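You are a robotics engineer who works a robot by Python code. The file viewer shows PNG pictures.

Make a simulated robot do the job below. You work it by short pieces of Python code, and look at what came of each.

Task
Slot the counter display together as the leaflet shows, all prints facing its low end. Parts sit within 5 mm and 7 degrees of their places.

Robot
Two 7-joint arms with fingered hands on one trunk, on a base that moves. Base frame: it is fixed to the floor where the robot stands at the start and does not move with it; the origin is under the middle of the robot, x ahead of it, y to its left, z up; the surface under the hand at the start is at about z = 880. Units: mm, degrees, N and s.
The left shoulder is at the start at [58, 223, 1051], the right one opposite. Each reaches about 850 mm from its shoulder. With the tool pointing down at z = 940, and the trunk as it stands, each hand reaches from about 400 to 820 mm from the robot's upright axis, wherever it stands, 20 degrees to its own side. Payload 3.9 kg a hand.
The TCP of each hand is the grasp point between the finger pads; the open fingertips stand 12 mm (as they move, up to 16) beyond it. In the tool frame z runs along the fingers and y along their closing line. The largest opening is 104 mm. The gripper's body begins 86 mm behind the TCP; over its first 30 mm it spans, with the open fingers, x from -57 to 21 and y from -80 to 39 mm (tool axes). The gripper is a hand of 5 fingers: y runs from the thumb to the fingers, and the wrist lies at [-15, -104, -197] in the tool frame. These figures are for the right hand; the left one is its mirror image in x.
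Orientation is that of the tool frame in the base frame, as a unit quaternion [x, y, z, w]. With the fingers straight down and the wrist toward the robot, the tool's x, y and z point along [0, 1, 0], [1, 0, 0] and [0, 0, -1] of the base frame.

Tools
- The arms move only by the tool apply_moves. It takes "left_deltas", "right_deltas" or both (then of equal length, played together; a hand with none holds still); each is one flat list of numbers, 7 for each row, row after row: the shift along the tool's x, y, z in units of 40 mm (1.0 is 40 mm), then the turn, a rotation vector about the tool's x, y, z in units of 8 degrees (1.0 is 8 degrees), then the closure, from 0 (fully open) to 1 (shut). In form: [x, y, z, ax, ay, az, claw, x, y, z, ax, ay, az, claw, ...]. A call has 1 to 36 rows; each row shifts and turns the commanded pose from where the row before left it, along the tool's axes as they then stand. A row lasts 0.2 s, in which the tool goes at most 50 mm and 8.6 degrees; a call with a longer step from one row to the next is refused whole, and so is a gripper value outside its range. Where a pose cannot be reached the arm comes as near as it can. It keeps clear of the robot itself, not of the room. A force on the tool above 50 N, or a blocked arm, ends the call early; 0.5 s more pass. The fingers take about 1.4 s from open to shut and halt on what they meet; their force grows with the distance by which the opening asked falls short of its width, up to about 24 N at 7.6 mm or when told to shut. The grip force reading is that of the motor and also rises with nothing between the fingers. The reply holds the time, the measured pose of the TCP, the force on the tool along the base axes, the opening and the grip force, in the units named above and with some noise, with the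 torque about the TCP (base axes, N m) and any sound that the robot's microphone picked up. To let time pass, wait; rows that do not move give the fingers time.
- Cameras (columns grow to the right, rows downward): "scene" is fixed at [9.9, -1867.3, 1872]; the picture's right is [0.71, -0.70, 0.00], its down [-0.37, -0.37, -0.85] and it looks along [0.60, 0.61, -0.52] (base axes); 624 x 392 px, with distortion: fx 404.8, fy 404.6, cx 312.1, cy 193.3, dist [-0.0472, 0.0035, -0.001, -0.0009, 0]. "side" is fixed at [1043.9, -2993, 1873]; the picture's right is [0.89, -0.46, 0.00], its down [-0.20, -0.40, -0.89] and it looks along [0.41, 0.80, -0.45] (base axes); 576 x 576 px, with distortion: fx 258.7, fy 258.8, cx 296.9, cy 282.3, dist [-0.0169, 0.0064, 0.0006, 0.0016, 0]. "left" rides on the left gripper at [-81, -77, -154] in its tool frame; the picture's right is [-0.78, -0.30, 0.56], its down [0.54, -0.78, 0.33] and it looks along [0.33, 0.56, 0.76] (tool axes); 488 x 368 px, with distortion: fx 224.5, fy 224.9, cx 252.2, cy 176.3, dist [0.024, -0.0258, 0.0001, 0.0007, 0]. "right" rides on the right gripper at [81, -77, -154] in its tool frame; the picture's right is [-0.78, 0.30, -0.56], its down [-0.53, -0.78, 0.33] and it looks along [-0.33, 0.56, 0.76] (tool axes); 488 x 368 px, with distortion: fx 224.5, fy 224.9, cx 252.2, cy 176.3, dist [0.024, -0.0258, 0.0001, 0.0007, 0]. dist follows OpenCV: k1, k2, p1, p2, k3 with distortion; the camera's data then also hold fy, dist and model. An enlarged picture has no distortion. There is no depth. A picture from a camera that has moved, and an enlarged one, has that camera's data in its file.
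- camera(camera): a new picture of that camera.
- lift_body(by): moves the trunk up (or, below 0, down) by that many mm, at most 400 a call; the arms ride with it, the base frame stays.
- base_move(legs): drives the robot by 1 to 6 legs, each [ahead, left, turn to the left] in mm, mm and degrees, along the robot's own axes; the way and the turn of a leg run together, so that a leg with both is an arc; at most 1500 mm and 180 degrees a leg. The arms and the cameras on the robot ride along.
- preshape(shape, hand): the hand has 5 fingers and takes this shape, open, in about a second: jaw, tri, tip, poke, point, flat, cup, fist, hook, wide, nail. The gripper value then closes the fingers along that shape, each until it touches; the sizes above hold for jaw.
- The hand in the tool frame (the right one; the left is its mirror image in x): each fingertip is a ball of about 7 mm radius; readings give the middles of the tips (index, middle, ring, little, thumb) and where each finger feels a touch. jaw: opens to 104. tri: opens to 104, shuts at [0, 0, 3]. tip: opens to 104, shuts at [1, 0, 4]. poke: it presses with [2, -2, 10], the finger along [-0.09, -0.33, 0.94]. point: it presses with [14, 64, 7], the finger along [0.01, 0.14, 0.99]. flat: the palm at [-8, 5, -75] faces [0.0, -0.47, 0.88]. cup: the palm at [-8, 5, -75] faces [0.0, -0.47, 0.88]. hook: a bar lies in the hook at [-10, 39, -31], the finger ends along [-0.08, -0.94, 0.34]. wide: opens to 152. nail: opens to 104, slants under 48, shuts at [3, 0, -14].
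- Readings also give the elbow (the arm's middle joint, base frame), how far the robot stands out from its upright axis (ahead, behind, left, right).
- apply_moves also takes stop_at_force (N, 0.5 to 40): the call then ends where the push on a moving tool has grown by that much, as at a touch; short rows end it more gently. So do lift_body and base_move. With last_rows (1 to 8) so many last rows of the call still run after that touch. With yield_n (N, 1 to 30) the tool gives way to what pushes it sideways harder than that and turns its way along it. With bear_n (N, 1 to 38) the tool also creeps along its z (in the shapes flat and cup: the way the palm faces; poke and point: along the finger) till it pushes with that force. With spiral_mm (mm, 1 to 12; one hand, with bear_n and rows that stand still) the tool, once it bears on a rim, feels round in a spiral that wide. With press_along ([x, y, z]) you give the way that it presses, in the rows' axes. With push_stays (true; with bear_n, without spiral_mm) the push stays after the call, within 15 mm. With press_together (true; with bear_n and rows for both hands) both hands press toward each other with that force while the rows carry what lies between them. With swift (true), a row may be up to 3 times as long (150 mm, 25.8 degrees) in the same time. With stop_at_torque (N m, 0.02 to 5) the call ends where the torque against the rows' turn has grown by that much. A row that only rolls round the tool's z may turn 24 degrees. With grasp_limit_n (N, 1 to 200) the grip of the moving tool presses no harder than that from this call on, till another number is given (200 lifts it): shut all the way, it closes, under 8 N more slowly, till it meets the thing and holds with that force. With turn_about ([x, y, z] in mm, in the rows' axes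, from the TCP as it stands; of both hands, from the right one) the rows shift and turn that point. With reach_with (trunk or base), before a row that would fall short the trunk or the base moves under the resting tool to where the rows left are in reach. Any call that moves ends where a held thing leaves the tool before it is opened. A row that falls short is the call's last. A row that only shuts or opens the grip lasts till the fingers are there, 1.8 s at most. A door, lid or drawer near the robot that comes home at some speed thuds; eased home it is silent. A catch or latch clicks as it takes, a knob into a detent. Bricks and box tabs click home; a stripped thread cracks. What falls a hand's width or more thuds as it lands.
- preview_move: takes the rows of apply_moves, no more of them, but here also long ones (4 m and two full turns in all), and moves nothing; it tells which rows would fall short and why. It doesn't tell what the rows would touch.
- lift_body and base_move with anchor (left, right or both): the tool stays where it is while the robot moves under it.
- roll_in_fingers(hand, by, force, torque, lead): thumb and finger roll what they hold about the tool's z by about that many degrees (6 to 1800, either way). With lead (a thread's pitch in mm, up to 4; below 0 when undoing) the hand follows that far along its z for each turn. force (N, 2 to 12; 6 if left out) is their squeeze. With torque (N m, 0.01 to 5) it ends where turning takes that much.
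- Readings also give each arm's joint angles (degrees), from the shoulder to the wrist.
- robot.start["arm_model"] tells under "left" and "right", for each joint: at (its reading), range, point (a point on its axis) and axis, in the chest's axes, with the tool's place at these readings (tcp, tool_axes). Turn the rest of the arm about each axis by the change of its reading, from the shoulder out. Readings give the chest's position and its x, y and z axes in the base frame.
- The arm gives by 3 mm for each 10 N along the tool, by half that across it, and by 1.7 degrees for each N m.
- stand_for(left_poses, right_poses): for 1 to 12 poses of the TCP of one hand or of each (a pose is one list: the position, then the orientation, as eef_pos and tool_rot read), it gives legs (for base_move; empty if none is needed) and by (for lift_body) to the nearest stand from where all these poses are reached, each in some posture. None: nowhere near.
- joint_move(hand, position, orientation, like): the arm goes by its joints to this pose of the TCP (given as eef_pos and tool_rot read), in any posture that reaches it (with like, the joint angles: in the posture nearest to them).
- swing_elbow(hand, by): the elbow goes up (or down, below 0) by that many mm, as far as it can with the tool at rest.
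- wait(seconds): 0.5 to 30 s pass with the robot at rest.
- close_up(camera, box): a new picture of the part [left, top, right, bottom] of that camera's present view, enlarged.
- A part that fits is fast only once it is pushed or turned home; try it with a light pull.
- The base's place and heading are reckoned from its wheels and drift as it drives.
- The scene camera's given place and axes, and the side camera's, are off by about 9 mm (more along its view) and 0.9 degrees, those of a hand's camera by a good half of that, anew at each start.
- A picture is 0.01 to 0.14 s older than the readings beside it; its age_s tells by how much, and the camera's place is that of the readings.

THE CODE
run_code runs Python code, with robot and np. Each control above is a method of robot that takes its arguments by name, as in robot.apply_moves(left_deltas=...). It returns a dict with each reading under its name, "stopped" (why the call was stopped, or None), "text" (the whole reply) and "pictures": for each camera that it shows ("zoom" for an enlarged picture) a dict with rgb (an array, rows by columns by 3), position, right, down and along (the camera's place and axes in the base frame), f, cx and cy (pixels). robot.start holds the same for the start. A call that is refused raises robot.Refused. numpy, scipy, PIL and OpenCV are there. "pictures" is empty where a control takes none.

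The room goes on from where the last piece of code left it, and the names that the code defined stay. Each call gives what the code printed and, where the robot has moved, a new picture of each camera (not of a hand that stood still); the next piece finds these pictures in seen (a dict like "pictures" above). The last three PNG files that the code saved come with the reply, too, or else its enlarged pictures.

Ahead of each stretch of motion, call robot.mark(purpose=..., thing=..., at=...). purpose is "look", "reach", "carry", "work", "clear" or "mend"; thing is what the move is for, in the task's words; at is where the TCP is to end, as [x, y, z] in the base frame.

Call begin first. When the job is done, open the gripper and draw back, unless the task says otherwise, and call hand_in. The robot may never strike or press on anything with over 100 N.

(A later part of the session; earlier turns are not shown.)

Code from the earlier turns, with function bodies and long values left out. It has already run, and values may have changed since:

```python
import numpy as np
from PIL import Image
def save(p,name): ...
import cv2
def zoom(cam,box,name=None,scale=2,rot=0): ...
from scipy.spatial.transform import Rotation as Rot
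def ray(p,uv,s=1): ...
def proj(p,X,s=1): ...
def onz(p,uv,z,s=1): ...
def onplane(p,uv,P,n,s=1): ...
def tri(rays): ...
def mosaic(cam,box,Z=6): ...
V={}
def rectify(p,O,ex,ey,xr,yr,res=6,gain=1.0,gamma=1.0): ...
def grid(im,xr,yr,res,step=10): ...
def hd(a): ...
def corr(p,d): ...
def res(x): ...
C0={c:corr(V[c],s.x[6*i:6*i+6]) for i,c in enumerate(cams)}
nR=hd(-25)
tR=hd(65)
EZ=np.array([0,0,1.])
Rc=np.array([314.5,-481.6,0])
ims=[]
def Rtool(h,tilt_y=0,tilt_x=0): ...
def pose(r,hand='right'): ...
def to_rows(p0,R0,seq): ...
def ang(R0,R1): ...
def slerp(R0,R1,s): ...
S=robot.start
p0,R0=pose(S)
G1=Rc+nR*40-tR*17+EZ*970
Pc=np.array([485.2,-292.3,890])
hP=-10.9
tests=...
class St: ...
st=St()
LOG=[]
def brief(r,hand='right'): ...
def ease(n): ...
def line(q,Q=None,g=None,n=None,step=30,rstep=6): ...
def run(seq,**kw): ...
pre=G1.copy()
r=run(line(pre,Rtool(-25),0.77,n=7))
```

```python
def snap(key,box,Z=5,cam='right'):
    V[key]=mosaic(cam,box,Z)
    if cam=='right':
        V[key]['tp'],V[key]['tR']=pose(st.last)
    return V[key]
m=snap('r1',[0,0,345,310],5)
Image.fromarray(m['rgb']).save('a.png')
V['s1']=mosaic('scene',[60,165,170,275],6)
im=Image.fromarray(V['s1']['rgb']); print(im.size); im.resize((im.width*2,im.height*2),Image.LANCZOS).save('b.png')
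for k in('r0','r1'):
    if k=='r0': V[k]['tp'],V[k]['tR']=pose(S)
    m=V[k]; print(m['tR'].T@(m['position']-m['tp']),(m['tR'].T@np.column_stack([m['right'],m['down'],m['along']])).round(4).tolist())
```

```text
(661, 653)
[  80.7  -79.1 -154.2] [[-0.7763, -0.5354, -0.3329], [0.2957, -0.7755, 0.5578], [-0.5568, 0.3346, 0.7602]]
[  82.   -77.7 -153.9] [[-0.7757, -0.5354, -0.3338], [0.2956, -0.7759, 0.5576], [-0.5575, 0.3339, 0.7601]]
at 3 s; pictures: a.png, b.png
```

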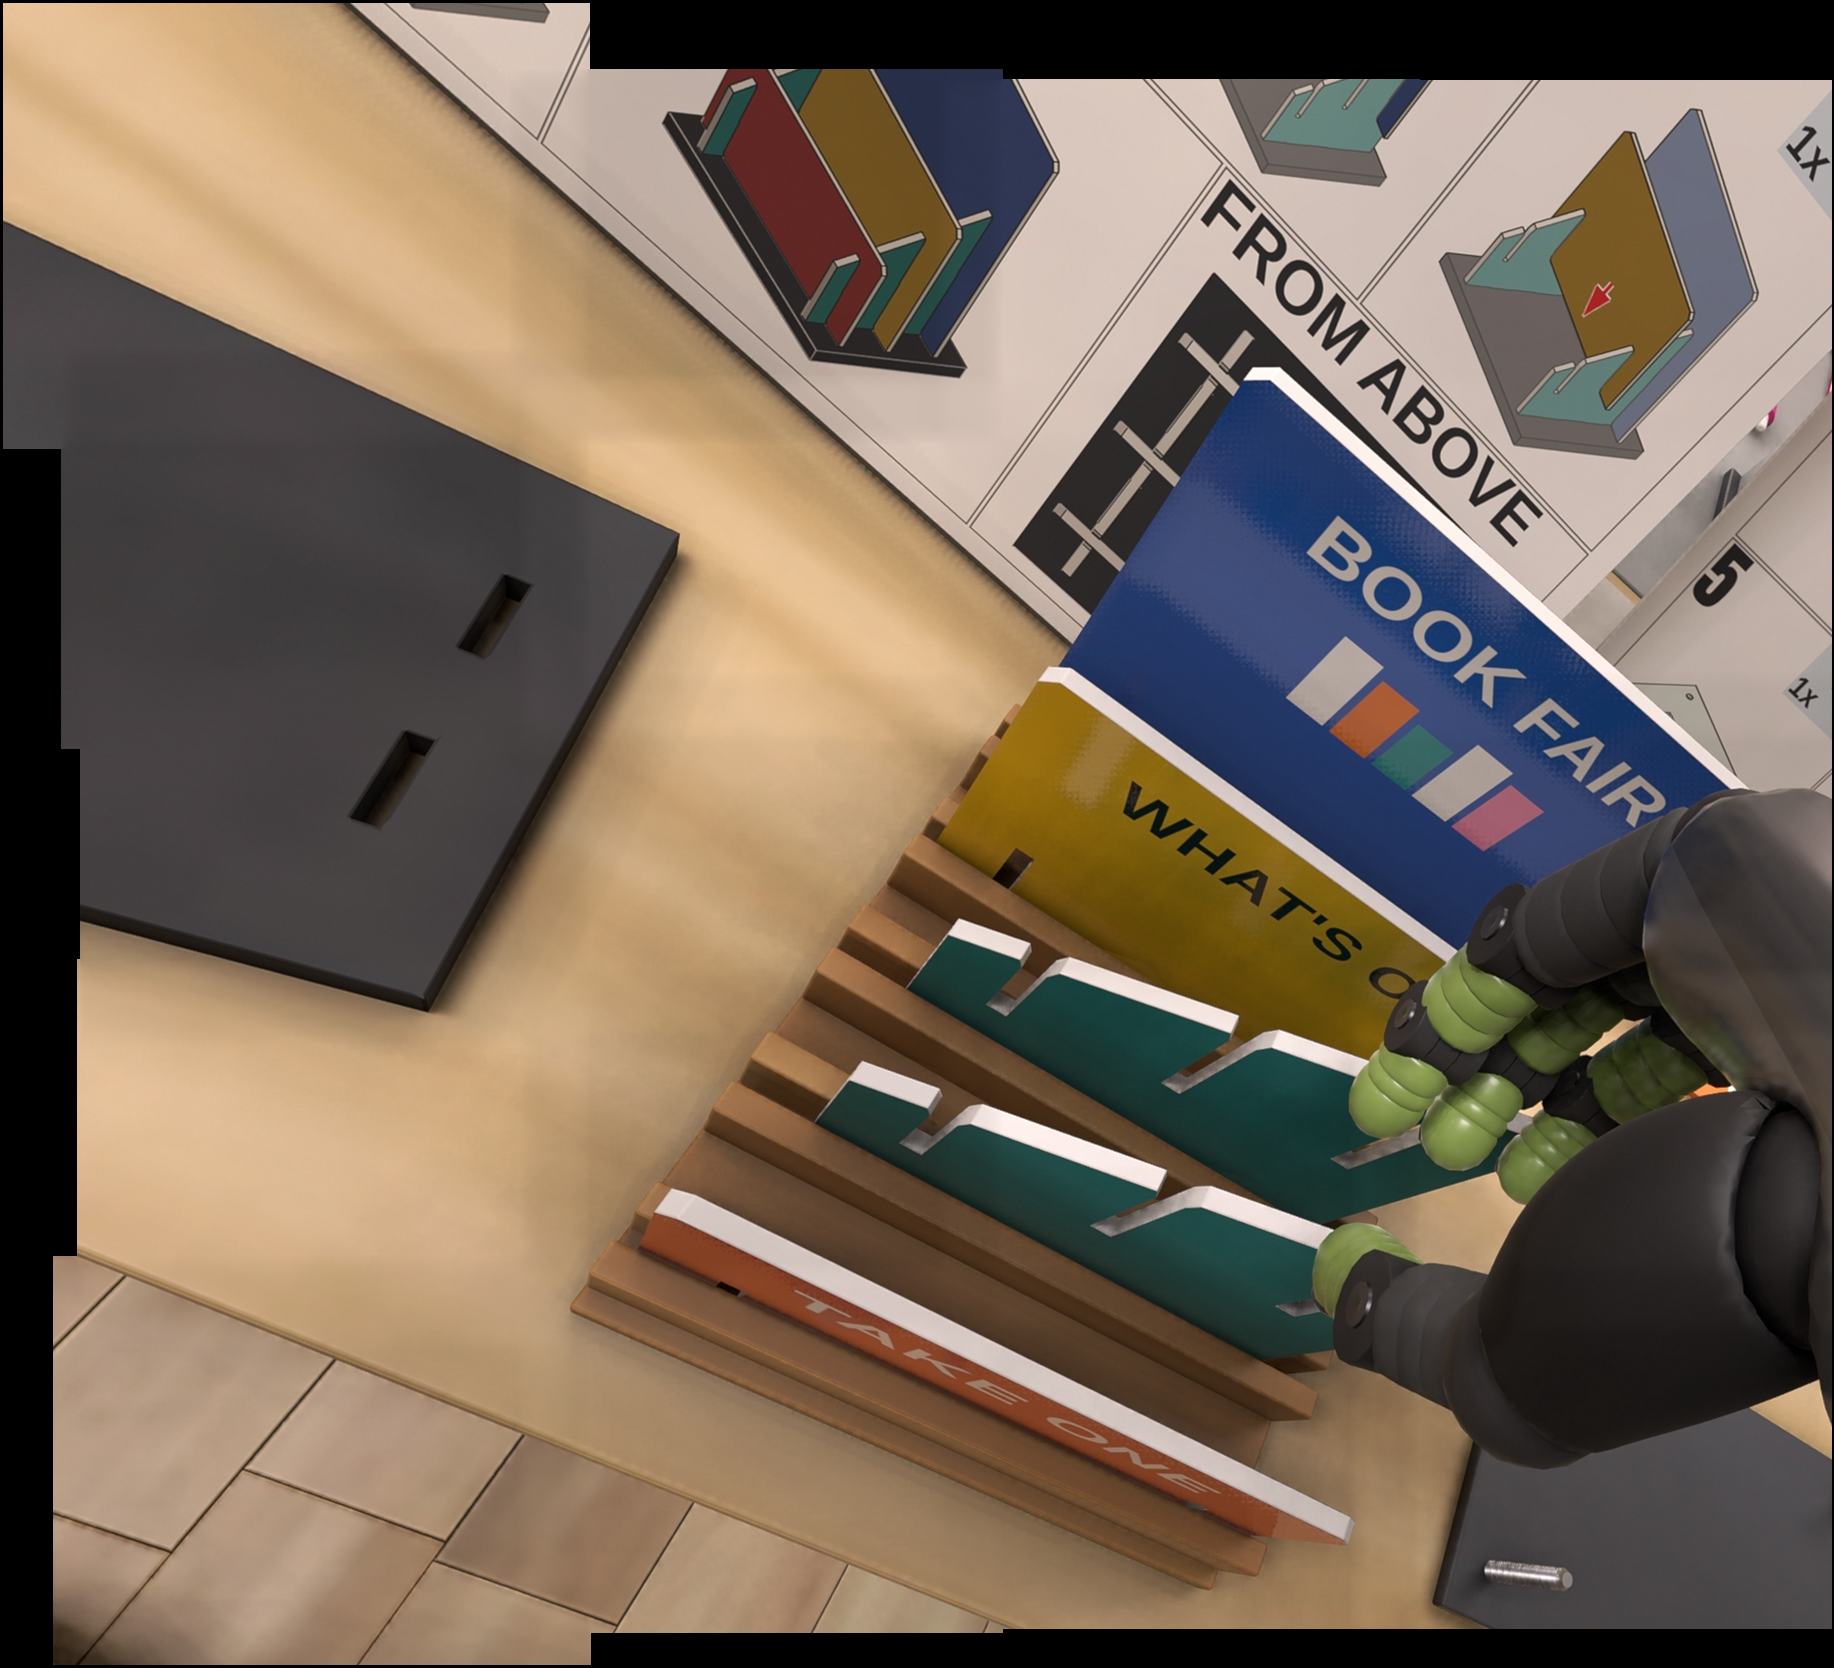

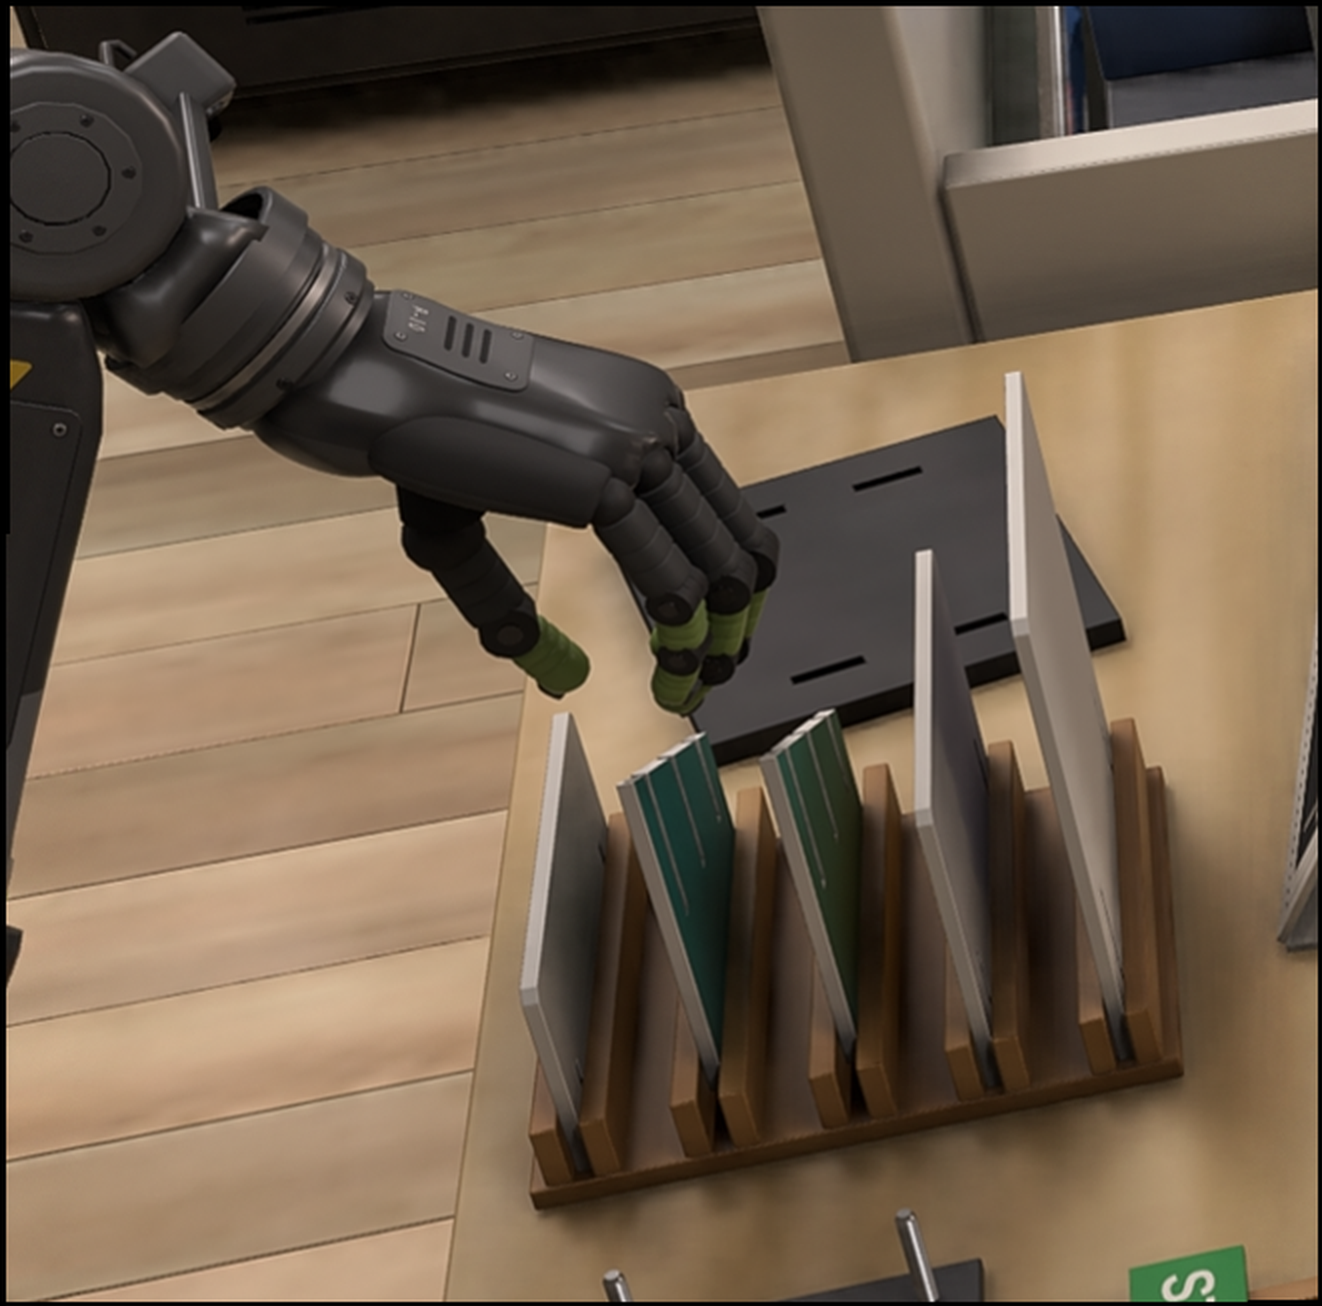

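```python
from matplotlib.path import Path as MPath
```

```text
Traceback (most recent call last):
  File "code13", line 2, in <module>
    from matplotlib.path import Path as MPath
ModuleNotFoundError: No module named 'matplotlib'
at 3 s; pictures: none, as the robot has not moved
```

```python
from scipy.ndimage import map_coordinates, gaussian_filter
def inpoly(P,loops):
    x,y=P[:,0][:,None],P[:,1][:,None]; c=np.zeros(len(P),int)
    for L in loops:
        a=L;b=np.roll(L,-1,0)
        with np.errstate(divide='ignore',invalid='ignore'):
            c+=(((a[:,1]>y)!=(b[:,1]>y))&(x<(b[:,0]-a[:,0])*(y-a[:,1])/(b[:,1]-a[:,1])+a[:,0])).sum(1)
    return c%2==1
P={}; PR={}
def par(n,v,s):
    v=np.atleast_1d(np.array(v,float)); P[n]=v.copy(); PR[n]=(v.copy(),np.broadcast_to(np.array(s,float),v.shape).copy())
par('t',5,0.3)
par('plate_d',[143,169,10,25,5.8,25,60],[3,3,1,1,.5,1,1.5])   # L W T slotlen slotw slotx sloty
par('green_d',[130,50,120,45,5.8,27.5,41.5,55,1.7,4.5],[3,3,3,1,.5,3,3,3,1,2]) # L hlo hhi pitch sw d1 d2 d3 flare flaredepth
par('tab_d',[25,24.2,9,1.5,2.5],[1,1,1,1,1.5]) # x len depth chx chz
par('cross_d',[160,60,5.8,4,1.7,4.0],[3,1.5,.5,1,1,2]) # W sx sw chamfer flare fd
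par('red_d',[69,27.5],[3,3]); par('yellow_d',[108,41.5],[3,3]); par('blue_d',[170,55],[3,3])
def shape(kind,P):
    if kind=='plate':
        L,W,T,sl,sw,sx,sy=P['plate_d']
        rect=lambda cx,cy,a,b:np.array([[cx-a/2,cy-b/2],[cx+a/2,cy-b/2],[cx+a/2,cy+b/2],[cx-a/2,cy+b/2]])
        return [rect(0,0,L,W)]+[rect(i*sx,j*sy,sl,sw)[::-1] for j in(1,-1) for i in(-1,1)],-T,0
    t=P['t'][0]
    if kind=='green':
        L,h0,h1,pi,sw,d1,d2,d3,fl,fd=P['green_d']; tx,tl,td,cx,cz=P['tab_d']
        top=lambda u:h0+(h1-h0)*(u+L/2)/L
        pts=[(-L/2,0)]
        for c in(-tx,tx):
            pts+=[(c-tl/2,0),(c-tl/2,-td+cz),(c-tl/2+cx,-td),(c+tl/2-cx,-td),(c+tl/2,-td+cz),(c+tl/2,0)]
        pts+=[(L/2,0),(L/2,h1)]
        for c,d in((pi,d3),(0,d2),(-pi,d1)):
            pts+=[(c+sw/2+fl,top(c+sw/2+fl)),(c+sw/2,top(c+sw/2)-fd),(c+sw/2,d),(c-sw/2,d),(c-sw/2,top(c-sw/2)-fd),(c-sw/2-fl,top(c-sw/2-fl))]
        pts+=[(-L/2,h0)]
        return [np.array(pts)],-t/2,t/2
    W,sx,sw,ch,fl,fd=P['cross_d']; H,d=P[kind+'_d']
    pts=[(-W/2,0)]
    for c in(-sx,sx): pts+=[(c-sw/2-fl,0),(c-sw/2,fd),(c-sw/2,d),(c+sw/2,d),(c+sw/2,fd),(c+sw/2+fl,0)]
    pts+=[(W/2,0),(W/2,H-ch),(W/2-ch,H),(-W/2+ch,H),(-W/2,H-ch)]
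    return [np.array(pts)],-t/2,t/2
def verts(kind,P):
    loops,w0,w1=shape(kind,P); A=np.vstack(loops)
    return np.vstack([np.c_[A,np.full(len(A),w0)],np.c_[A,np.full(len(A),w1)]])
def edges(kind):
    loops,_,_=shape(kind,P); N=sum(len(l) for l in loops); E=[];o=0
    for l in loops:
        n=len(l)
        for i in range(n):
            j=(i+1)%n; E+=[(o+i,o+j),(N+o+i,N+o+j)]
            a=l[i]-l[i-1];b=l[j]-l[i]
            if a@b/np.linalg.norm(a)/np.linalg.norm(b)<0.5: E.append((o+i,N+o+i))
        o+=n
    return E
def RV(d): return Rot.from_rotvec(np.radians(d)).as_matrix()
# an instance: kind, nominal rotation, parameter name (xyz + small rotation), frame 'world' or 'tool'
INST={}
def inst(name,kind,pos,R,sp,sr,frame='world'):
    par(name,np.r_[pos,0,0,0],np.r_[np.broadcast_to(sp,3),np.broadcast_to(sr,3)]); INST[name]=(kind,np.array(R),frame)
def ipose(name,P=P):
    return P[name][:3],INST[name][1]@RV(P[name][3:])
def Rpanel(hu): u=hd(hu); return np.column_stack([u,EZ,np.cross(u,EZ)])
def Rz(h): return np.column_stack([hd(h),hd(h+90),EZ])
CAMT=np.array([81.,-77,-154]); CAMR=np.array([[-0.776,-0.5354,-0.3333],[0.2957,-0.7757,0.5577],[-0.5571,0.3343,0.7601]]); u_,_,v_=np.linalg.svd(CAMR); CAMR=u_@v_
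par('he',np.zeros(6),[3,3,3,.35,.35,.35]); par('hel',np.zeros(6),[3,3,3,.35,.35,.35]); par('sc',np.zeros(6),[6,6,6,.55,.55,.55])
VIEW={}
def addview(k,objs,occ=(),masks=(),sp=0.5,sr=0.08):
    m=V[k]; R=np.column_stack([m['right'],m['down'],m['along']]); u_,_,v_=np.linalg.svd(R); m['R']=u_@v_
    g=m['rgb'].astype(np.float32); m['blk']=cv2.dilate((g.sum(2)==0).astype(np.uint8),np.ones((9,9)))
    m['g']=np.stack([gaussian_filter(g[...,i],0.8) for i in range(3)])
    VIEW[k]=dict(objs=list(objs),occ=list(occ),masks=[np.array(x,float) for x in masks],obs=None,pts=[])
    par('v_'+k,np.zeros(6),[sp]*3+[sr]*3 if m['cam']!='scene' else [.01]*3+[.001]*3)
def vtool(k,P=P):
    m=V[k]; d=P['v_'+k]; Rt=m['R']@CAMR.T; pt=m['position']-Rt@CAMT
    return pt+d[:3],RV(d[3:])@Rt
def vcam(k,P=P):
    m=V[k]
    if m['cam']=='right':
        pt,Rt=vtool(k,P); h=P['he']; return pt+Rt@(CAMT+h[:3]),Rt@RV(h[3:])@CAMR
    h=P['hel' if m['cam']=='left' else 'sc']; d=P['v_'+k]
    return m['position']+h[:3]+d[:3],RV(d[3:])@RV(h[3:])@m['R']
def camdict(k):
    c,R=vcam(k); q=dict(V[k]); q.update(position=c,right=R[:,0],down=R[:,1],along=R[:,2]); return q
def wpose(name,k,P=P):
    p,R=ipose(name,P)
    if INST[name][2]=='tool':
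        pt,Rt=vtool(k,P); return pt+Rt@p,Rt@R
    return p,R
def pj(k,X,cam):
    m=V[k]; Y=(X-cam[0])@cam[1]; return np.c_[m['f']*Y[:,0]/Y[:,2]+m['cx'],m['f']*Y[:,1]/Y[:,2]+m['cy']]
def hidden(X,c,loops,w0,w1,p,R,eps=0.15):
    a=(X-p)@R; b=(c-p)@R; d=b-a; Ln=np.linalg.norm(d,axis=1); d=d/Ln[:,None]; hit=np.zeros(len(X),bool)
    with np.errstate(divide='ignore',invalid='ignore'):
        for w in(w0+0.01,w1-0.01):
            s=(w-a[:,2])/d[:,2]; hit|=(s>eps)&(s<Ln)&inpoly((a+s[:,None]*d)[:,:2],loops)
        for L in loops:
            for e0,e1 in zip(L,np.roll(L,-1,0)):
                e=e1-e0; n=np.array([e[1],-e[0]]); s=((e0-a[:,:2])@n)/(d[:,:2]@n); q=a+s[:,None]*d
                u=(q[:,:2]-e0)@e/(e@e); hit|=(s>eps)&(s<Ln)&(u>0)&(u<1)&(q[:,2]>w0)&(q[:,2]<w1)
    return hit
def samples(k,name,sp=7):
    kind=INST[name][0]; cam=vcam(k); p,R=wpose(name,k); W=verts(kind,P)@R.T+p; uv=pj(k,W,cam)
    I=[];J=[];T=[]
    for i,j in edges(kind):
        l=np.linalg.norm(uv[i]-uv[j])
        if l<12 or l>5000: continue
        s=sp if l<120 else sp*2
        for t in np.linspace(5/l,1-5/l,max(1,int((l-10)/s)+1)): I.append(i);J.append(j);T.append(t)
    I,J,T=np.array(I),np.array(J),np.array(T); X=W[I]+(W[J]-W[I])*T[:,None]; U=pj(k,X,cam)
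    h,w=V[k]['rgb'].shape[:2]; ok=(U[:,0]>14)&(U[:,0]<w-15)&(U[:,1]>14)&(U[:,1]<h-15)
    ok[ok]&=V[k]['blk'][U[ok,1].astype(int),U[ok,0].astype(int)]==0
    for o in VIEW[k]['objs']+[x for x in VIEW[k]['occ'] if isinstance(x,str)]:
        ok&=~hidden(X,cam[0],*shape(INST[o][0],P),*wpose(o,k))
    for o in VIEW[k]['occ']:
        if callable(o): ok&=~o(X,cam[0],name)
    for mk in VIEW[k]['masks']: ok&=~inpoly(U,[mk])
    if kind=='plate': ok&=(I>=len(W)//2)&(J>=len(W)//2)
    d=uv[J]-uv[I]; d/=np.linalg.norm(d,axis=1)[:,None]
    return I[ok],J[ok],T[ok],U[ok],d[ok]
def measure(k,rad=6,thr=3.0):
    out={}; g=V[k]['g']
    for name in VIEW[k]['objs']:
        I,J,T,U,d=samples(k,name)
        if len(I)==0: continue
        n=np.c_[-d[:,1],d[:,0]]; s=np.arange(-rad-2,rad+2.01,0.25); tt=np.arange(-2,3)
        Q=U[:,None,None]+s[None,:,None,None]*n[:,None,None]+tt[None,None,:,None]*d[:,None,None]
        pr=np.stack([map_coordinates(g[c],[Q[...,1],Q[...,0]],order=1,mode='nearest').mean(2) for c in range(3)],-1)
        G=np.zeros(pr.shape[:2]); G[:,3:-3]=np.sqrt((((pr[:,6:]-pr[:,:-6])/1.5)**2).mean(2))
        # nearness of other parallel model edges limits the search
        keep=[];M=[]
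        for a in range(len(I)):
            oth=((I!=I[a])|(J!=J[a]))&(np.abs(d@d[a])>0.9)&(np.abs((U-U[a])@d[a])<10)
            off=(U[oth]-U[a])@n[a]
            if len(off) and np.abs(off).min()<3.5: continue
            hi=min([rad]+list(off[off>0]/2)); lo=max([-rad]+list(off[off<0]/2))
            ga=G[a]; pk=np.where((ga[1:-1]>ga[:-2])&(ga[1:-1]>=ga[2:])&(s[1:-1]>lo)&(s[1:-1]<hi)&(ga[1:-1]>thr))[0]+1
            if len(pk)==0: continue
            b=pk[np.argmax(ga[pk]*np.exp(-0.5*(s[pk]/(0.8*rad))**2))]
            w=np.clip(ga-0.6*ga[b],0,None)*(np.abs(s-s[b])<2.1)
            keep.append(a); M.append(U[a]+n[a]*(w@s/w.sum()))
        if keep: out[name]=(I[keep],J[keep],np.array(M))
    VIEW[k]['obs']=out
def vres(k,P,cache=None):
    cam=vcam(k,P); r=[]
    for name,(I,J,M) in (VIEW[k]['obs'] or {}).items():
        p,R=wpose(name,k,P); uv=pj(k,verts(INST[name][0],P)@R.T+p,cam)
        d=uv[J]-uv[I]; d/=np.linalg.norm(d,axis=1)[:,None]; e=M-uv[I]
        r.append((e[:,1]*d[:,0]-e[:,0]*d[:,1]))
    return np.concatenate(r) if r else np.zeros(0)
def pres(k,P):
    cam=vcam(k,P); r=[]
    for name,loc,uv in VIEW[k]['pts']:
        p,R=wpose(name,k,P); loc=loc(P) if callable(loc) else np.array(loc)
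        r+=list(pj(k,(p+R@loc)[None],cam)[0]-uv)
    return np.array(r)
EXTRA=[]
def solve(views,free,sig=1.5,pts=False,show=True,iters=6):
    idx={};o=0
    for n in free: idx[n]=slice(o,o+len(P[n])); o+=len(P[n])
    def dep(k):
        ob=set(VIEW[k]['objs'])|{a[0] for a in VIEW[k]['pts']}
        return [n for n in free if n in ob or n=='v_'+k or n=='t' or n.endswith('_d') or n=={'right':'he','left':'hel','scene':'sc'}[V[k]['cam']]]
    f=(lambda k,Q:pres(k,Q)) if pts else vres
    for it in range(iters):
        H=np.zeros((o,o));b=np.zeros(o)
        for n in free:
            w=1/PR[n][1]**2; H[idx[n],idx[n]]+=np.diag(w); b[idx[n]]-=w*(P[n]-PR[n][0])
        for fn in [(lambda Q,k=k:f(k,Q),dep(k),True) for k in views]+[(e,[n for n in ns if n in free],False) for e,ns in EXTRA if any(n in free for n in ns)]:
            r=fn[0](P)
            if len(r)==0 or not fn[1]: continue
            cols=[];Jm=[]
            for n in fn[1]:
                for i in range(len(P[n])):
                    Q=dict(P); Q[n]=P[n].copy(); Q[n][i]+=1e-3; Jm.append((fn[0](Q)-r)/1e-3); cols.append(idx[n].start+i)
            Jm=np.array(Jm).T
            w=(1/(1+(r/(1.0 if not pts else 30))**2)/sig**2) if fn[2] else np.ones(len(r))
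            H[np.ix_(cols,cols)]+=Jm.T@(w[:,None]*Jm); b[cols]-=Jm.T@(w*r)
        dx=np.linalg.solve(H,b)
        for n in free: P[n]=P[n]+dx[idx[n]]
        if np.abs(dx).max()<0.003: break
    sd=np.sqrt(np.diag(np.linalg.inv(H)))
    if show:
        for k in views:
            r=f(k,P)
            if len(r): print(k,'n',len(r),'med',round(float(np.median(np.abs(r))),2),'p90',round(float(np.percentile(np.abs(r),90)),2))
        for n in free: print(n,P[n].round(2).tolist(),'+-',sd[idx[n]].round(2).tolist())
def overlay(k,name='a.png',box=None,scale=1,gamma=0.8):
    im=(255*(V[k]['rgb']/255.)**gamma).astype(np.uint8)
    if box is None: box=[0,0,im.shape[1],im.shape[0]]
    im=cv2.resize(im[box[1]:box[3],box[0]:box[2]],None,fx=scale,fy=scale,interpolation=cv2.INTER_CUBIC)
    T=lambda u:tuple(int(round(x)) for x in ((np.array(u)-box[:2]+0.5)*scale-0.5)*8)
    for o in VIEW[k]['objs']:
        for u in samples(k,o,4)[3]: cv2.circle(im,T(u),9,(255,0,255),-1,cv2.LINE_AA,3)
    Image.fromarray(im).save(name)
inst('plate','plate',[485.2,-292.3,890],Rz(-10.9),10,[.02,.02,3])
inst('g1r','green',Rc+nR*40-tR*2+EZ*895,Rpanel(-115),10,[2,3,.1])
inst('g2r','green',Rc+nR*80-tR*2+EZ*895,Rpanel(-115),10,[2,3,.1])
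inst('redr','red',Rc-tR*2+EZ*886,Rpanel(-115),10,[2,3,.1])
inst('yelr','yellow',Rc+nR*120-tR*2+EZ*886,Rpanel(-115),10,[2,3,.1])
inst('blur','blue',Rc+nR*160-tR*2+EZ*886,Rpanel(-115),10,[2,3,.1])
def rackocc(X,c,name):
    return (X[:,2]<912)&(name in('g1r','g2r','redr','yelr','blur'))
allr=['plate','g1r','g2r','redr','yelr','blur']
addview('r0',allr,[rackocc],[[(1080,1300),(1075,1190),(1160,1080),(1310,1000),(1360,880),(1500,780),(1400,700),(1280,620),(1280,540),(1640,400),(1640,1130),(1290,1260),(1170,1300)]])
addview('r1',allr,[rackocc],[[(1300,1250),(1400,1200),(1480,1230),(1340,1120),(1380,990),(1480,880),(1690,780),(1840,770),(1840,1420),(1540,1480),(1320,1360)]])
addview('l0',['plate']); addview('s0',allr,[rackocc])
vi=lambda kind,i,face:(lambda P:verts(kind,P)[i+face*(len(verts(kind,P))//2)])
print(shape('green',P)[0][0].round(1).tolist())
print(Rpanel(-115))
```

```text
[[-65.0, 0.0], [-37.1, 0.0], [-37.1, -6.5], [-35.6, -9.0], [-14.4, -9.0], [-12.9, -6.5], [-12.9, 0.0], [12.9, 0.0], [12.9, -6.5], [14.4, -9.0], [35.6, -9.0], [37.1, -6.5], [37.1, 0.0], [65.0, 0.0], [65.0, 120.0], [49.6, 111.7], [47.9, 106.3], [47.9, 55.0], [42.1, 55.0], [42.1, 103.2], [40.4, 106.8], [4.6, 87.5], [2.9, 82.1], [2.9, 41.5], [-2.9, 41.5], [-2.9, 78.9], [-4.6, 82.5], [-40.4, 63.2], [-42.1, 57.8], [-42.1, 27.5], [-47.9, 27.5], [-47.9, 54.7], [-49.6, 58.3], [-65.0, 50.0]]
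[[-0.4  0.  -0.9]
 [-0.9  0.   0.4]
 [ 0.   1.   0. ]]
at 3 s; pictures: none, as the robot has not moved
```

```python
pl=lambda a,b:(lambda P:np.array([a*P['plate_d'][0]/2,b*P['plate_d'][1]/2,0]))
sl=lambda a,b:(lambda P:np.array([a*P['plate_d'][5],b*P['plate_d'][6],0]))
glow=lambda w:(lambda P:np.array([-P['green_d'][0]/2,P['green_d'][1],w]))
ctop=lambda kind,a,w:(lambda P:np.array([a*(P['cross_d'][0]/2-4),P[kind+'_d'][0],w]))
cside=lambda kind,a,w:(lambda P:np.array([a*(P['cross_d'][0]/2),P[kind+'_d'][0]-4,w]))
h2=lambda u,v:((u+.5)/2-.5,(v+.5)/2-.5)
VIEW['r0']['pts']=[('plate',pl(-1,1),(366,448)),('plate',pl(1,1),(682,254)),('plate',pl(1,-1),(992,538)),('plate',pl(-1,-1),(766,773)),('plate',sl(-1,1),(540.5,425.5)),('plate',sl(1,1),(644.5,356.5)),('plate',sl(-1,-1),(800,645)),
 ('redr',ctop('red',-1,0),(874,946)),('redr',ctop('red',1,0),(1160,1329)),('g1r',glow(0),(982,907)),('g2r',glow(0),(1063,838)),('yelr',ctop('yellow',-1,0),(1186,717)),('g1r',(0,41.5,2.5),(1080,1062)),('g2r',(0,41.5,2.5),(1154,984))]
VIEW['r1']['pts']=[('plate',pl(1,-1),(679,535)),('plate',pl(-1,-1),(427,998)),('plate',sl(-1,-1),(394,780)),('plate',sl(1,-1),(494,616)),
 ('g1r',glow(2.5),(851,1080)),('g1r',(0,41.5,2.5),(1100,1230)),('g2r',glow(2.5),(948,936)),('g2r',(0,41.5,2.5),(1170,1087)),
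 ('redr',cside('red',-1,2.5),(654,1214)),('redr',cside('red',1,2.5),(1346,1543)),('yelr',cside('yellow',-1,2.5),(1039,681)),('blur',cside('blue',-1,2.5),(1245,379))]
VIEW['l0']['pts']=[('plate',pl(1,1),(350,804))]
VIEW['s0']['pts']=[('plate',pl(-1,1),h2(181,232)),('plate',pl(1,1),h2(577,121)),('plate',pl(1,-1),h2(702,326)),('plate',sl(-1,-1),h2(406,377)),
 ('redr',ctop('red',-1,0),h2(138,422)),('redr',ctop('red',1,0),h2(104,698)),('g1r',glow(0),h2(276,441)),('g2r',glow(0),h2(407,418)),('yelr',ctop('yellow',-1,0),h2(503,257)),('yelr',ctop('yellow',1,0),h2(503,519)),
 ('blur',ctop('blue',-1,0),h2(594,77)),('blur',ctop('blue',1,0),h2(598,324)),('g1r',(65,120,0),h2(202,491)),('g2r',(65,120,0),h2(346,464))]
vs=['r0','r1','l0','s0']
free=allr+['he','hel','sc','v_r0','v_r1','v_l0','plate_d','green_d','cross_d','red_d','yellow_d','blue_d','t']
solve(vs,free,sig=2,pts=True)
for rad in(8,6,4,3):
    for k in vs: measure(k,rad if k!='s0' else min(rad,4))
    solve(vs,free,show=(rad==3))
overlay('r1','a.png',[330,350,1500,1600]); overlay('r0','b.png',[340,230,1500,1400])
```

```text
r0 n 28 med 0.81 p90 1.61
r1 n 24 med 0.25 p90 1.4
l0 n 2 med 0.04 p90 0.05
s0 n 28 med 0.33 p90 0.93
plate [483.95, -293.53, 884.85, -0.0, 0.0, 0.15] +- [1.97, 1.92, 2.86, 0.02, 0.02, 0.24]
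g1r [348.1, -501.12, 893.13, -0.46, 0.17, -0.0] +- [1.92, 1.75, 2.62, 1.0, 0.51, 0.1]
g2r [384.61, -518.0, 892.91, -0.22, 0.49, 0.0] +- [2.05, 1.82, 2.6, 1.08, 0.61, 0.1]
redr [312.23, -483.99, 883.55, -0.16, 0.11, 0.02] +- [2.55, 1.86, 3.73, 1.91, 0.26, 0.1]
yelr [421.33, -535.51, 883.08, 0.02, 0.25, -0.0] +- [3.57, 2.31, 3.72, 1.87, 0.57, 0.1]
blur [457.58, -552.47, 883.32, 0.04, 0.06, 0.01] +- [4.87, 2.81, 3.68, 1.73, 0.62, 0.1]
he [3.71, -1.21, -1.97, 0.24, 0.07, -0.27] +- [1.85, 1.86, 2.37, 0.22, 0.21, 0.22]
hel [-0.18, -0.54, 0.14, -0.05, 0.01, -0.02] +- [2.37, 2.46, 2.9, 0.3, 0.3, 0.34]
sc [-2.23, -1.97, -2.25, -0.08, -0.53, -0.45] +- [5.02, 5.3, 4.99, 0.18, 0.33, 0.24]
v_r0 [-0.13, -0.1, -0.06, 0.0, 0.01, 0.06] +- [0.47, 0.47, 0.47, 0.08, 0.08, 0.07]
v_r1 [0.17, 0.14, 0.12, -0.01, 0.0, -0.05] +- [0.47, 0.47, 0.46, 0.08, 0.08, 0.07]
v_l0 [-0.01, -0.02, 0.0, -0.0, 0.0, -0.0] +- [0.5, 0.5, 0.5, 0.08, 0.08, 0.08]
plate_d [142.71, 169.02, 10.0, 25.0, 5.8, 24.95, 59.52] +- [0.8, 0.81, 1.0, 1.0, 0.5, 0.3, 0.35]
green_d [129.45, 49.29, 120.0, 45.0, 5.8, 27.5, 41.5, 55.0, 1.7, 4.5] +- [0.97, 1.17, 3.0, 1.0, 0.5, 3.0, 3.0, 3.0, 1.0, 2.0]
cross_d [160.24, 60.0, 5.8, 4.0, 1.7, 4.0] +- [0.96, 1.5, 0.5, 1.0, 1.0, 2.0]
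red_d [68.78, 27.5] +- [2.88, 3.0]
yellow_d [107.74, 41.5] +- [2.88, 3.0]
blue_d [169.76, 55.0] +- [2.88, 3.0]
t [5.0] +- [0.3]
r0 n 477 med 0.12 p90 0.76
r1 n 782 med 0.11 p90 0.33
l0 n 30 med 0.08 p90 0.2
s0 n 216 med 0.22 p90 0.7
plate [484.7, -293.1, 884.91, 0.0, -0.0, 0.24] +- [1.76, 1.7, 2.51, 0.02, 0.02, 0.18]
g1r [349.09, -500.99, 893.03, -0.28, 0.14, 0.03] +- [1.54, 1.44, 2.67, 0.22, 0.2, 0.09]
g2r [385.42, -517.8, 892.96, -0.18, 0.16, 0.01] +- [1.58, 1.48, 2.7, 0.27, 0.22, 0.09]
redr [312.93, -484.31, 884.32, -0.18, 0.12, 0.0] +- [1.56, 1.48, 3.62, 0.41, 0.18, 0.1]
yelr [421.74, -534.78, 882.95, -0.08, 0.15, 0.0] +- [1.67, 1.57, 3.12, 0.37, 0.2, 0.09]
blur [457.89, -551.56, 882.96, -0.12, 0.05, 0.03] +- [1.69, 1.61, 3.59, 0.25, 0.19, 0.08]
he [4.05, -0.17, -1.9, 0.28, 0.02, -0.39] +- [1.5, 1.52, 2.3, 0.15, 0.1, 0.18]
hel [0.09, -0.33, 0.14, -0.02, -0.01, -0.03] +- [2.32, 2.35, 2.88, 0.29, 0.29, 0.24]
sc [-2.58, 0.98, -2.05, -0.1, -0.46, -0.57] +- [4.48, 4.4, 4.25, 0.12, 0.18, 0.18]
v_r0 [-0.22, -0.01, 0.03, 0.01, 0.0, 0.03] +- [0.46, 0.46, 0.41, 0.07, 0.07, 0.06]
v_r1 [0.24, 0.02, 0.02, -0.01, 0.02, -0.02] +- [0.45, 0.45, 0.41, 0.07, 0.07, 0.06]
v_l0 [0.0, -0.01, 0.0, -0.0, -0.0, -0.0] +- [0.5, 0.5, 0.5, 0.08, 0.08, 0.08]
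plate_d [143.0, 168.64, 10.0, 24.76, 6.11, 24.94, 59.93] +- [0.49, 0.54, 1.0, 0.21, 0.08, 0.13, 0.2]
green_d [129.7, 49.68, 119.63, 44.97, 5.67, 27.58, 41.43, 55.32, 1.36, 4.53] +- [0.5, 1.37, 1.46, 0.16, 0.08, 1.4, 1.36, 1.39, 0.12, 1.52]
cross_d [160.01, 60.01, 5.57, 3.99, 1.7, 4.0] +- [0.73, 0.41, 0.37, 0.16, 1.0, 2.0]
red_d [68.85, 27.5] +- [2.88, 3.0]
yellow_d [108.01, 41.22] +- [2.11, 2.12]
blue_d [169.73, 55.0] +- [2.88, 3.0]
t [4.96] +- [0.04]
at 3 s; pictures: a.png, b.png
```

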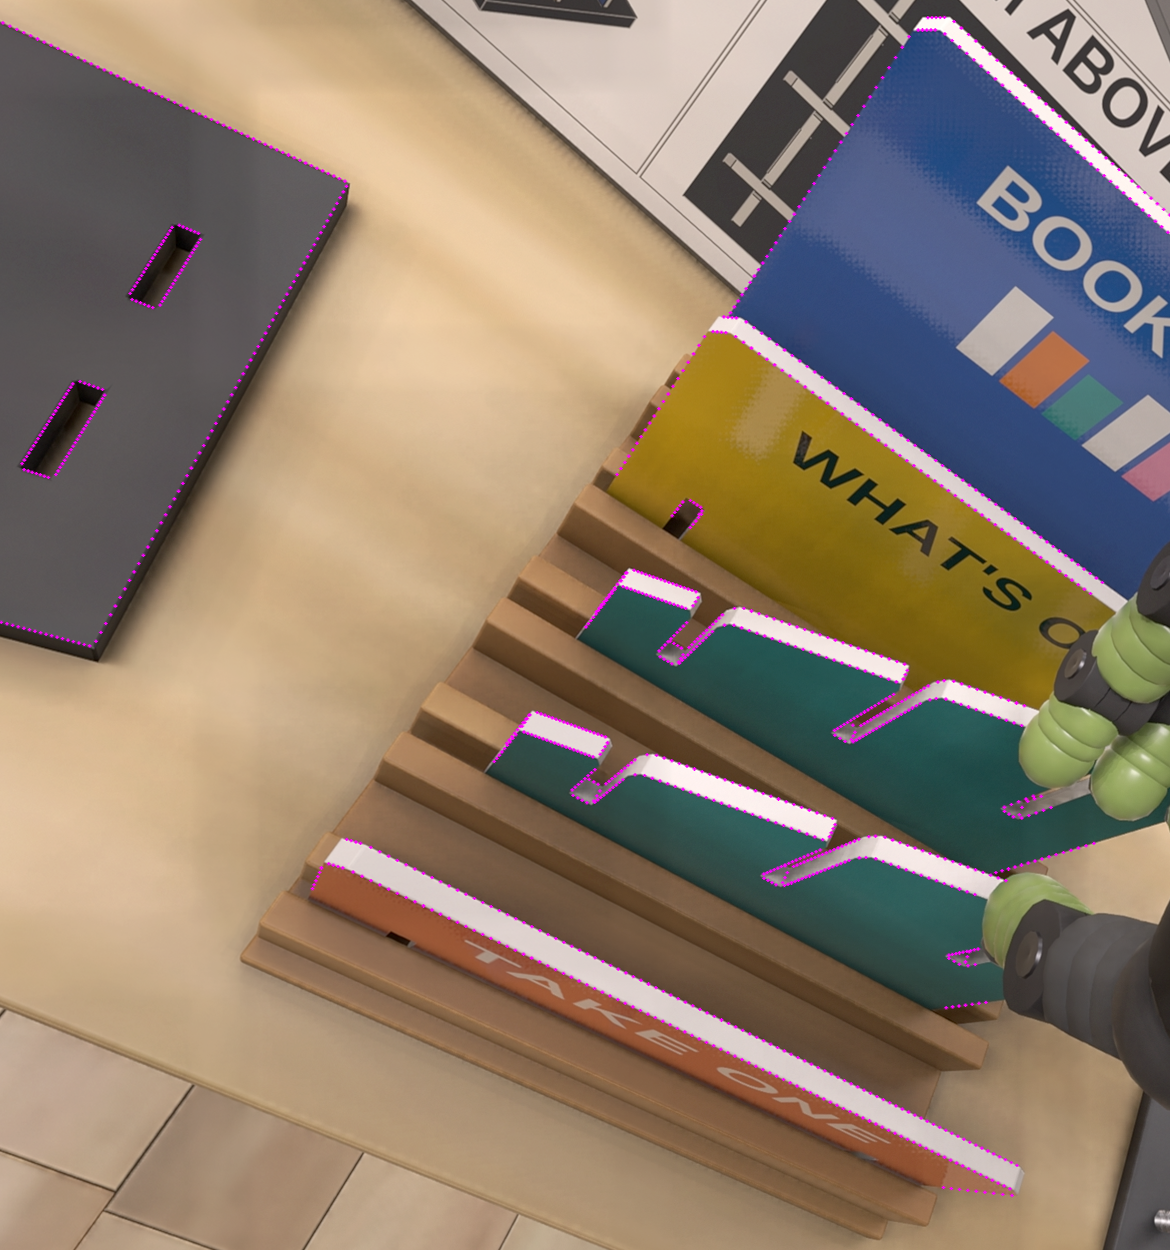

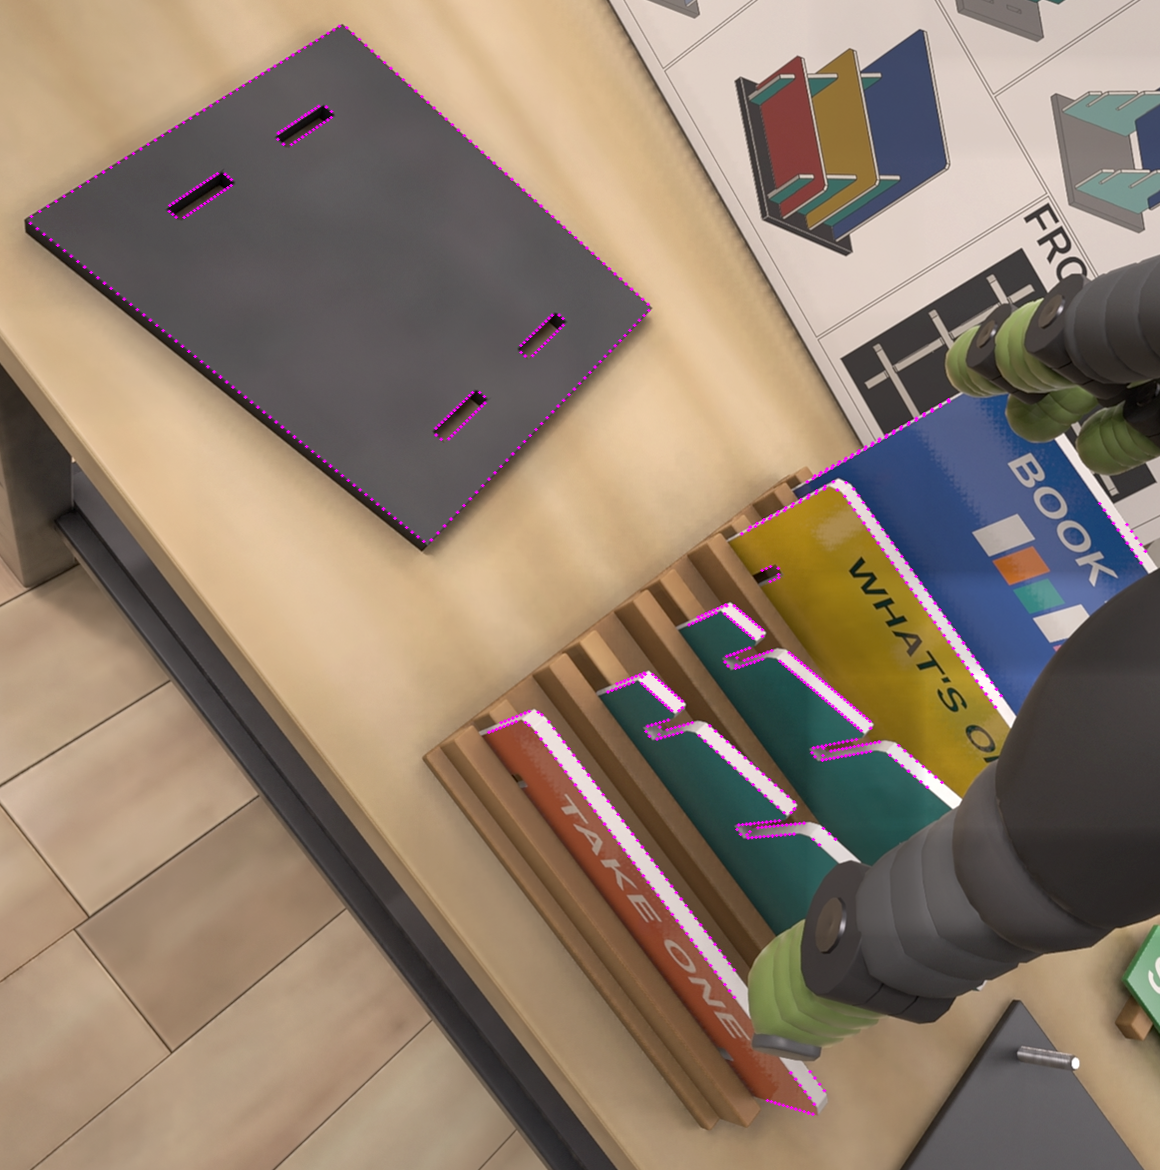

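```python
addview('s1',allr,[rackocc],[[(0,0),(400,180),(400,370),(200,370),(0,300)]])
for rad in (4,3):
    measure('s1',rad)
c1=camdict('s1'); pt,Rt=vtool('r1')
def tool_on_x(uv,x,c=c1,s=2): return Rt.T@(onplane(c,uv,pt+Rt[:,0]*x,Rt[:,0],s)-pt)
for n,uv,x in[('little PIP',(670,607),-52),('little DIP',(678,660),-51),('ring PIP',(730,595),-35),('ring DIP',(717,667),-34),('mid PIP',(760,567),-19),('mid outer',(779,550),-11),('ring outer',(755,590),-27),('ring dip outer',(737,665),-27),('knuckle',(685,400),-8),('thumb tip',(563,672),0),('thumb IP',(508,636),-9),('little tip',(675,690),-44)]:
    print(n,tool_on_x(uv,x))
cr=camdict('r1')
for n,uv,x in[('idx DIP',(1406,1017),13),('idx PIP',(1494,921),14),('thumb IP',(1360,1303),9)]: print(n,tool_on_x(uv,x,cr,1))
im=V['r1']['rgb'].copy()
for tp in st.last['right_fingertips']:
    X=pt+Rt@np.array(tp); 
    for cc,col in((cr,(255,0,255)),(V['r1'],(0,255,255))):
        u=proj(cc,X)[0]; rr=7*cc['f']/((X-cc['position'])@cc['along']); cv2.circle(im,(int(u[0]),int(u[1])),int(rr),col,1,cv2.LINE_AA)
Image.fromarray(im[900:1450,1250:1700]).resize((900,1100),Image.LANCZOS).save('a.png')
im=cv2.resize(V['s1']['rgb'],None,fx=2,fy=2,interpolation=cv2.INTER_CUBIC)
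for tp in st.last['right_fingertips']:
    X=pt+Rt@np.array(tp); u=proj(c1,X,2)[0]; rr=2*7*c1['f']/((X-c1['position'])@c1['along']); cv2.circle(im,(int(u[0]),int(u[1])),int(rr),(255,0,255),1,cv2.LINE_AA)
Image.fromarray(im[400:850,420:900]).resize((960,900),Image.LANCZOS).save('b.png')
print(pt,pose(st.last)[0])
```

```text
little PIP [-52.   30.5 -37.3]
little DIP [-51.   28.3 -17.9]
ring PIP [-35.   44.3 -27.5]
ring DIP [-34.   35.2  -2.5]
mid PIP [-19.   52.  -25.8]
mid outer [-11.   57.2 -25.9]
ring outer [-27.   50.1 -22.9]
ring dip outer [-27.   39.5   2.4]
knuckle [ -8.   42.9 -81.4]
thumb tip [ -0.  -12.7  10.5]
thumb IP [ -9.  -22.4 -11.2]
little tip [-44.   23.9  -3.3]
idx DIP [ 13.   24.  -10.1]
idx PIP [ 14.   35.1 -30.3]
thumb IP [  9.  -26.5 -18.8]
[ 339.7 -512.1 1035.3] [ 339.8 -513.3 1035.3]
at 3 s; pictures: a.png, b.png
```

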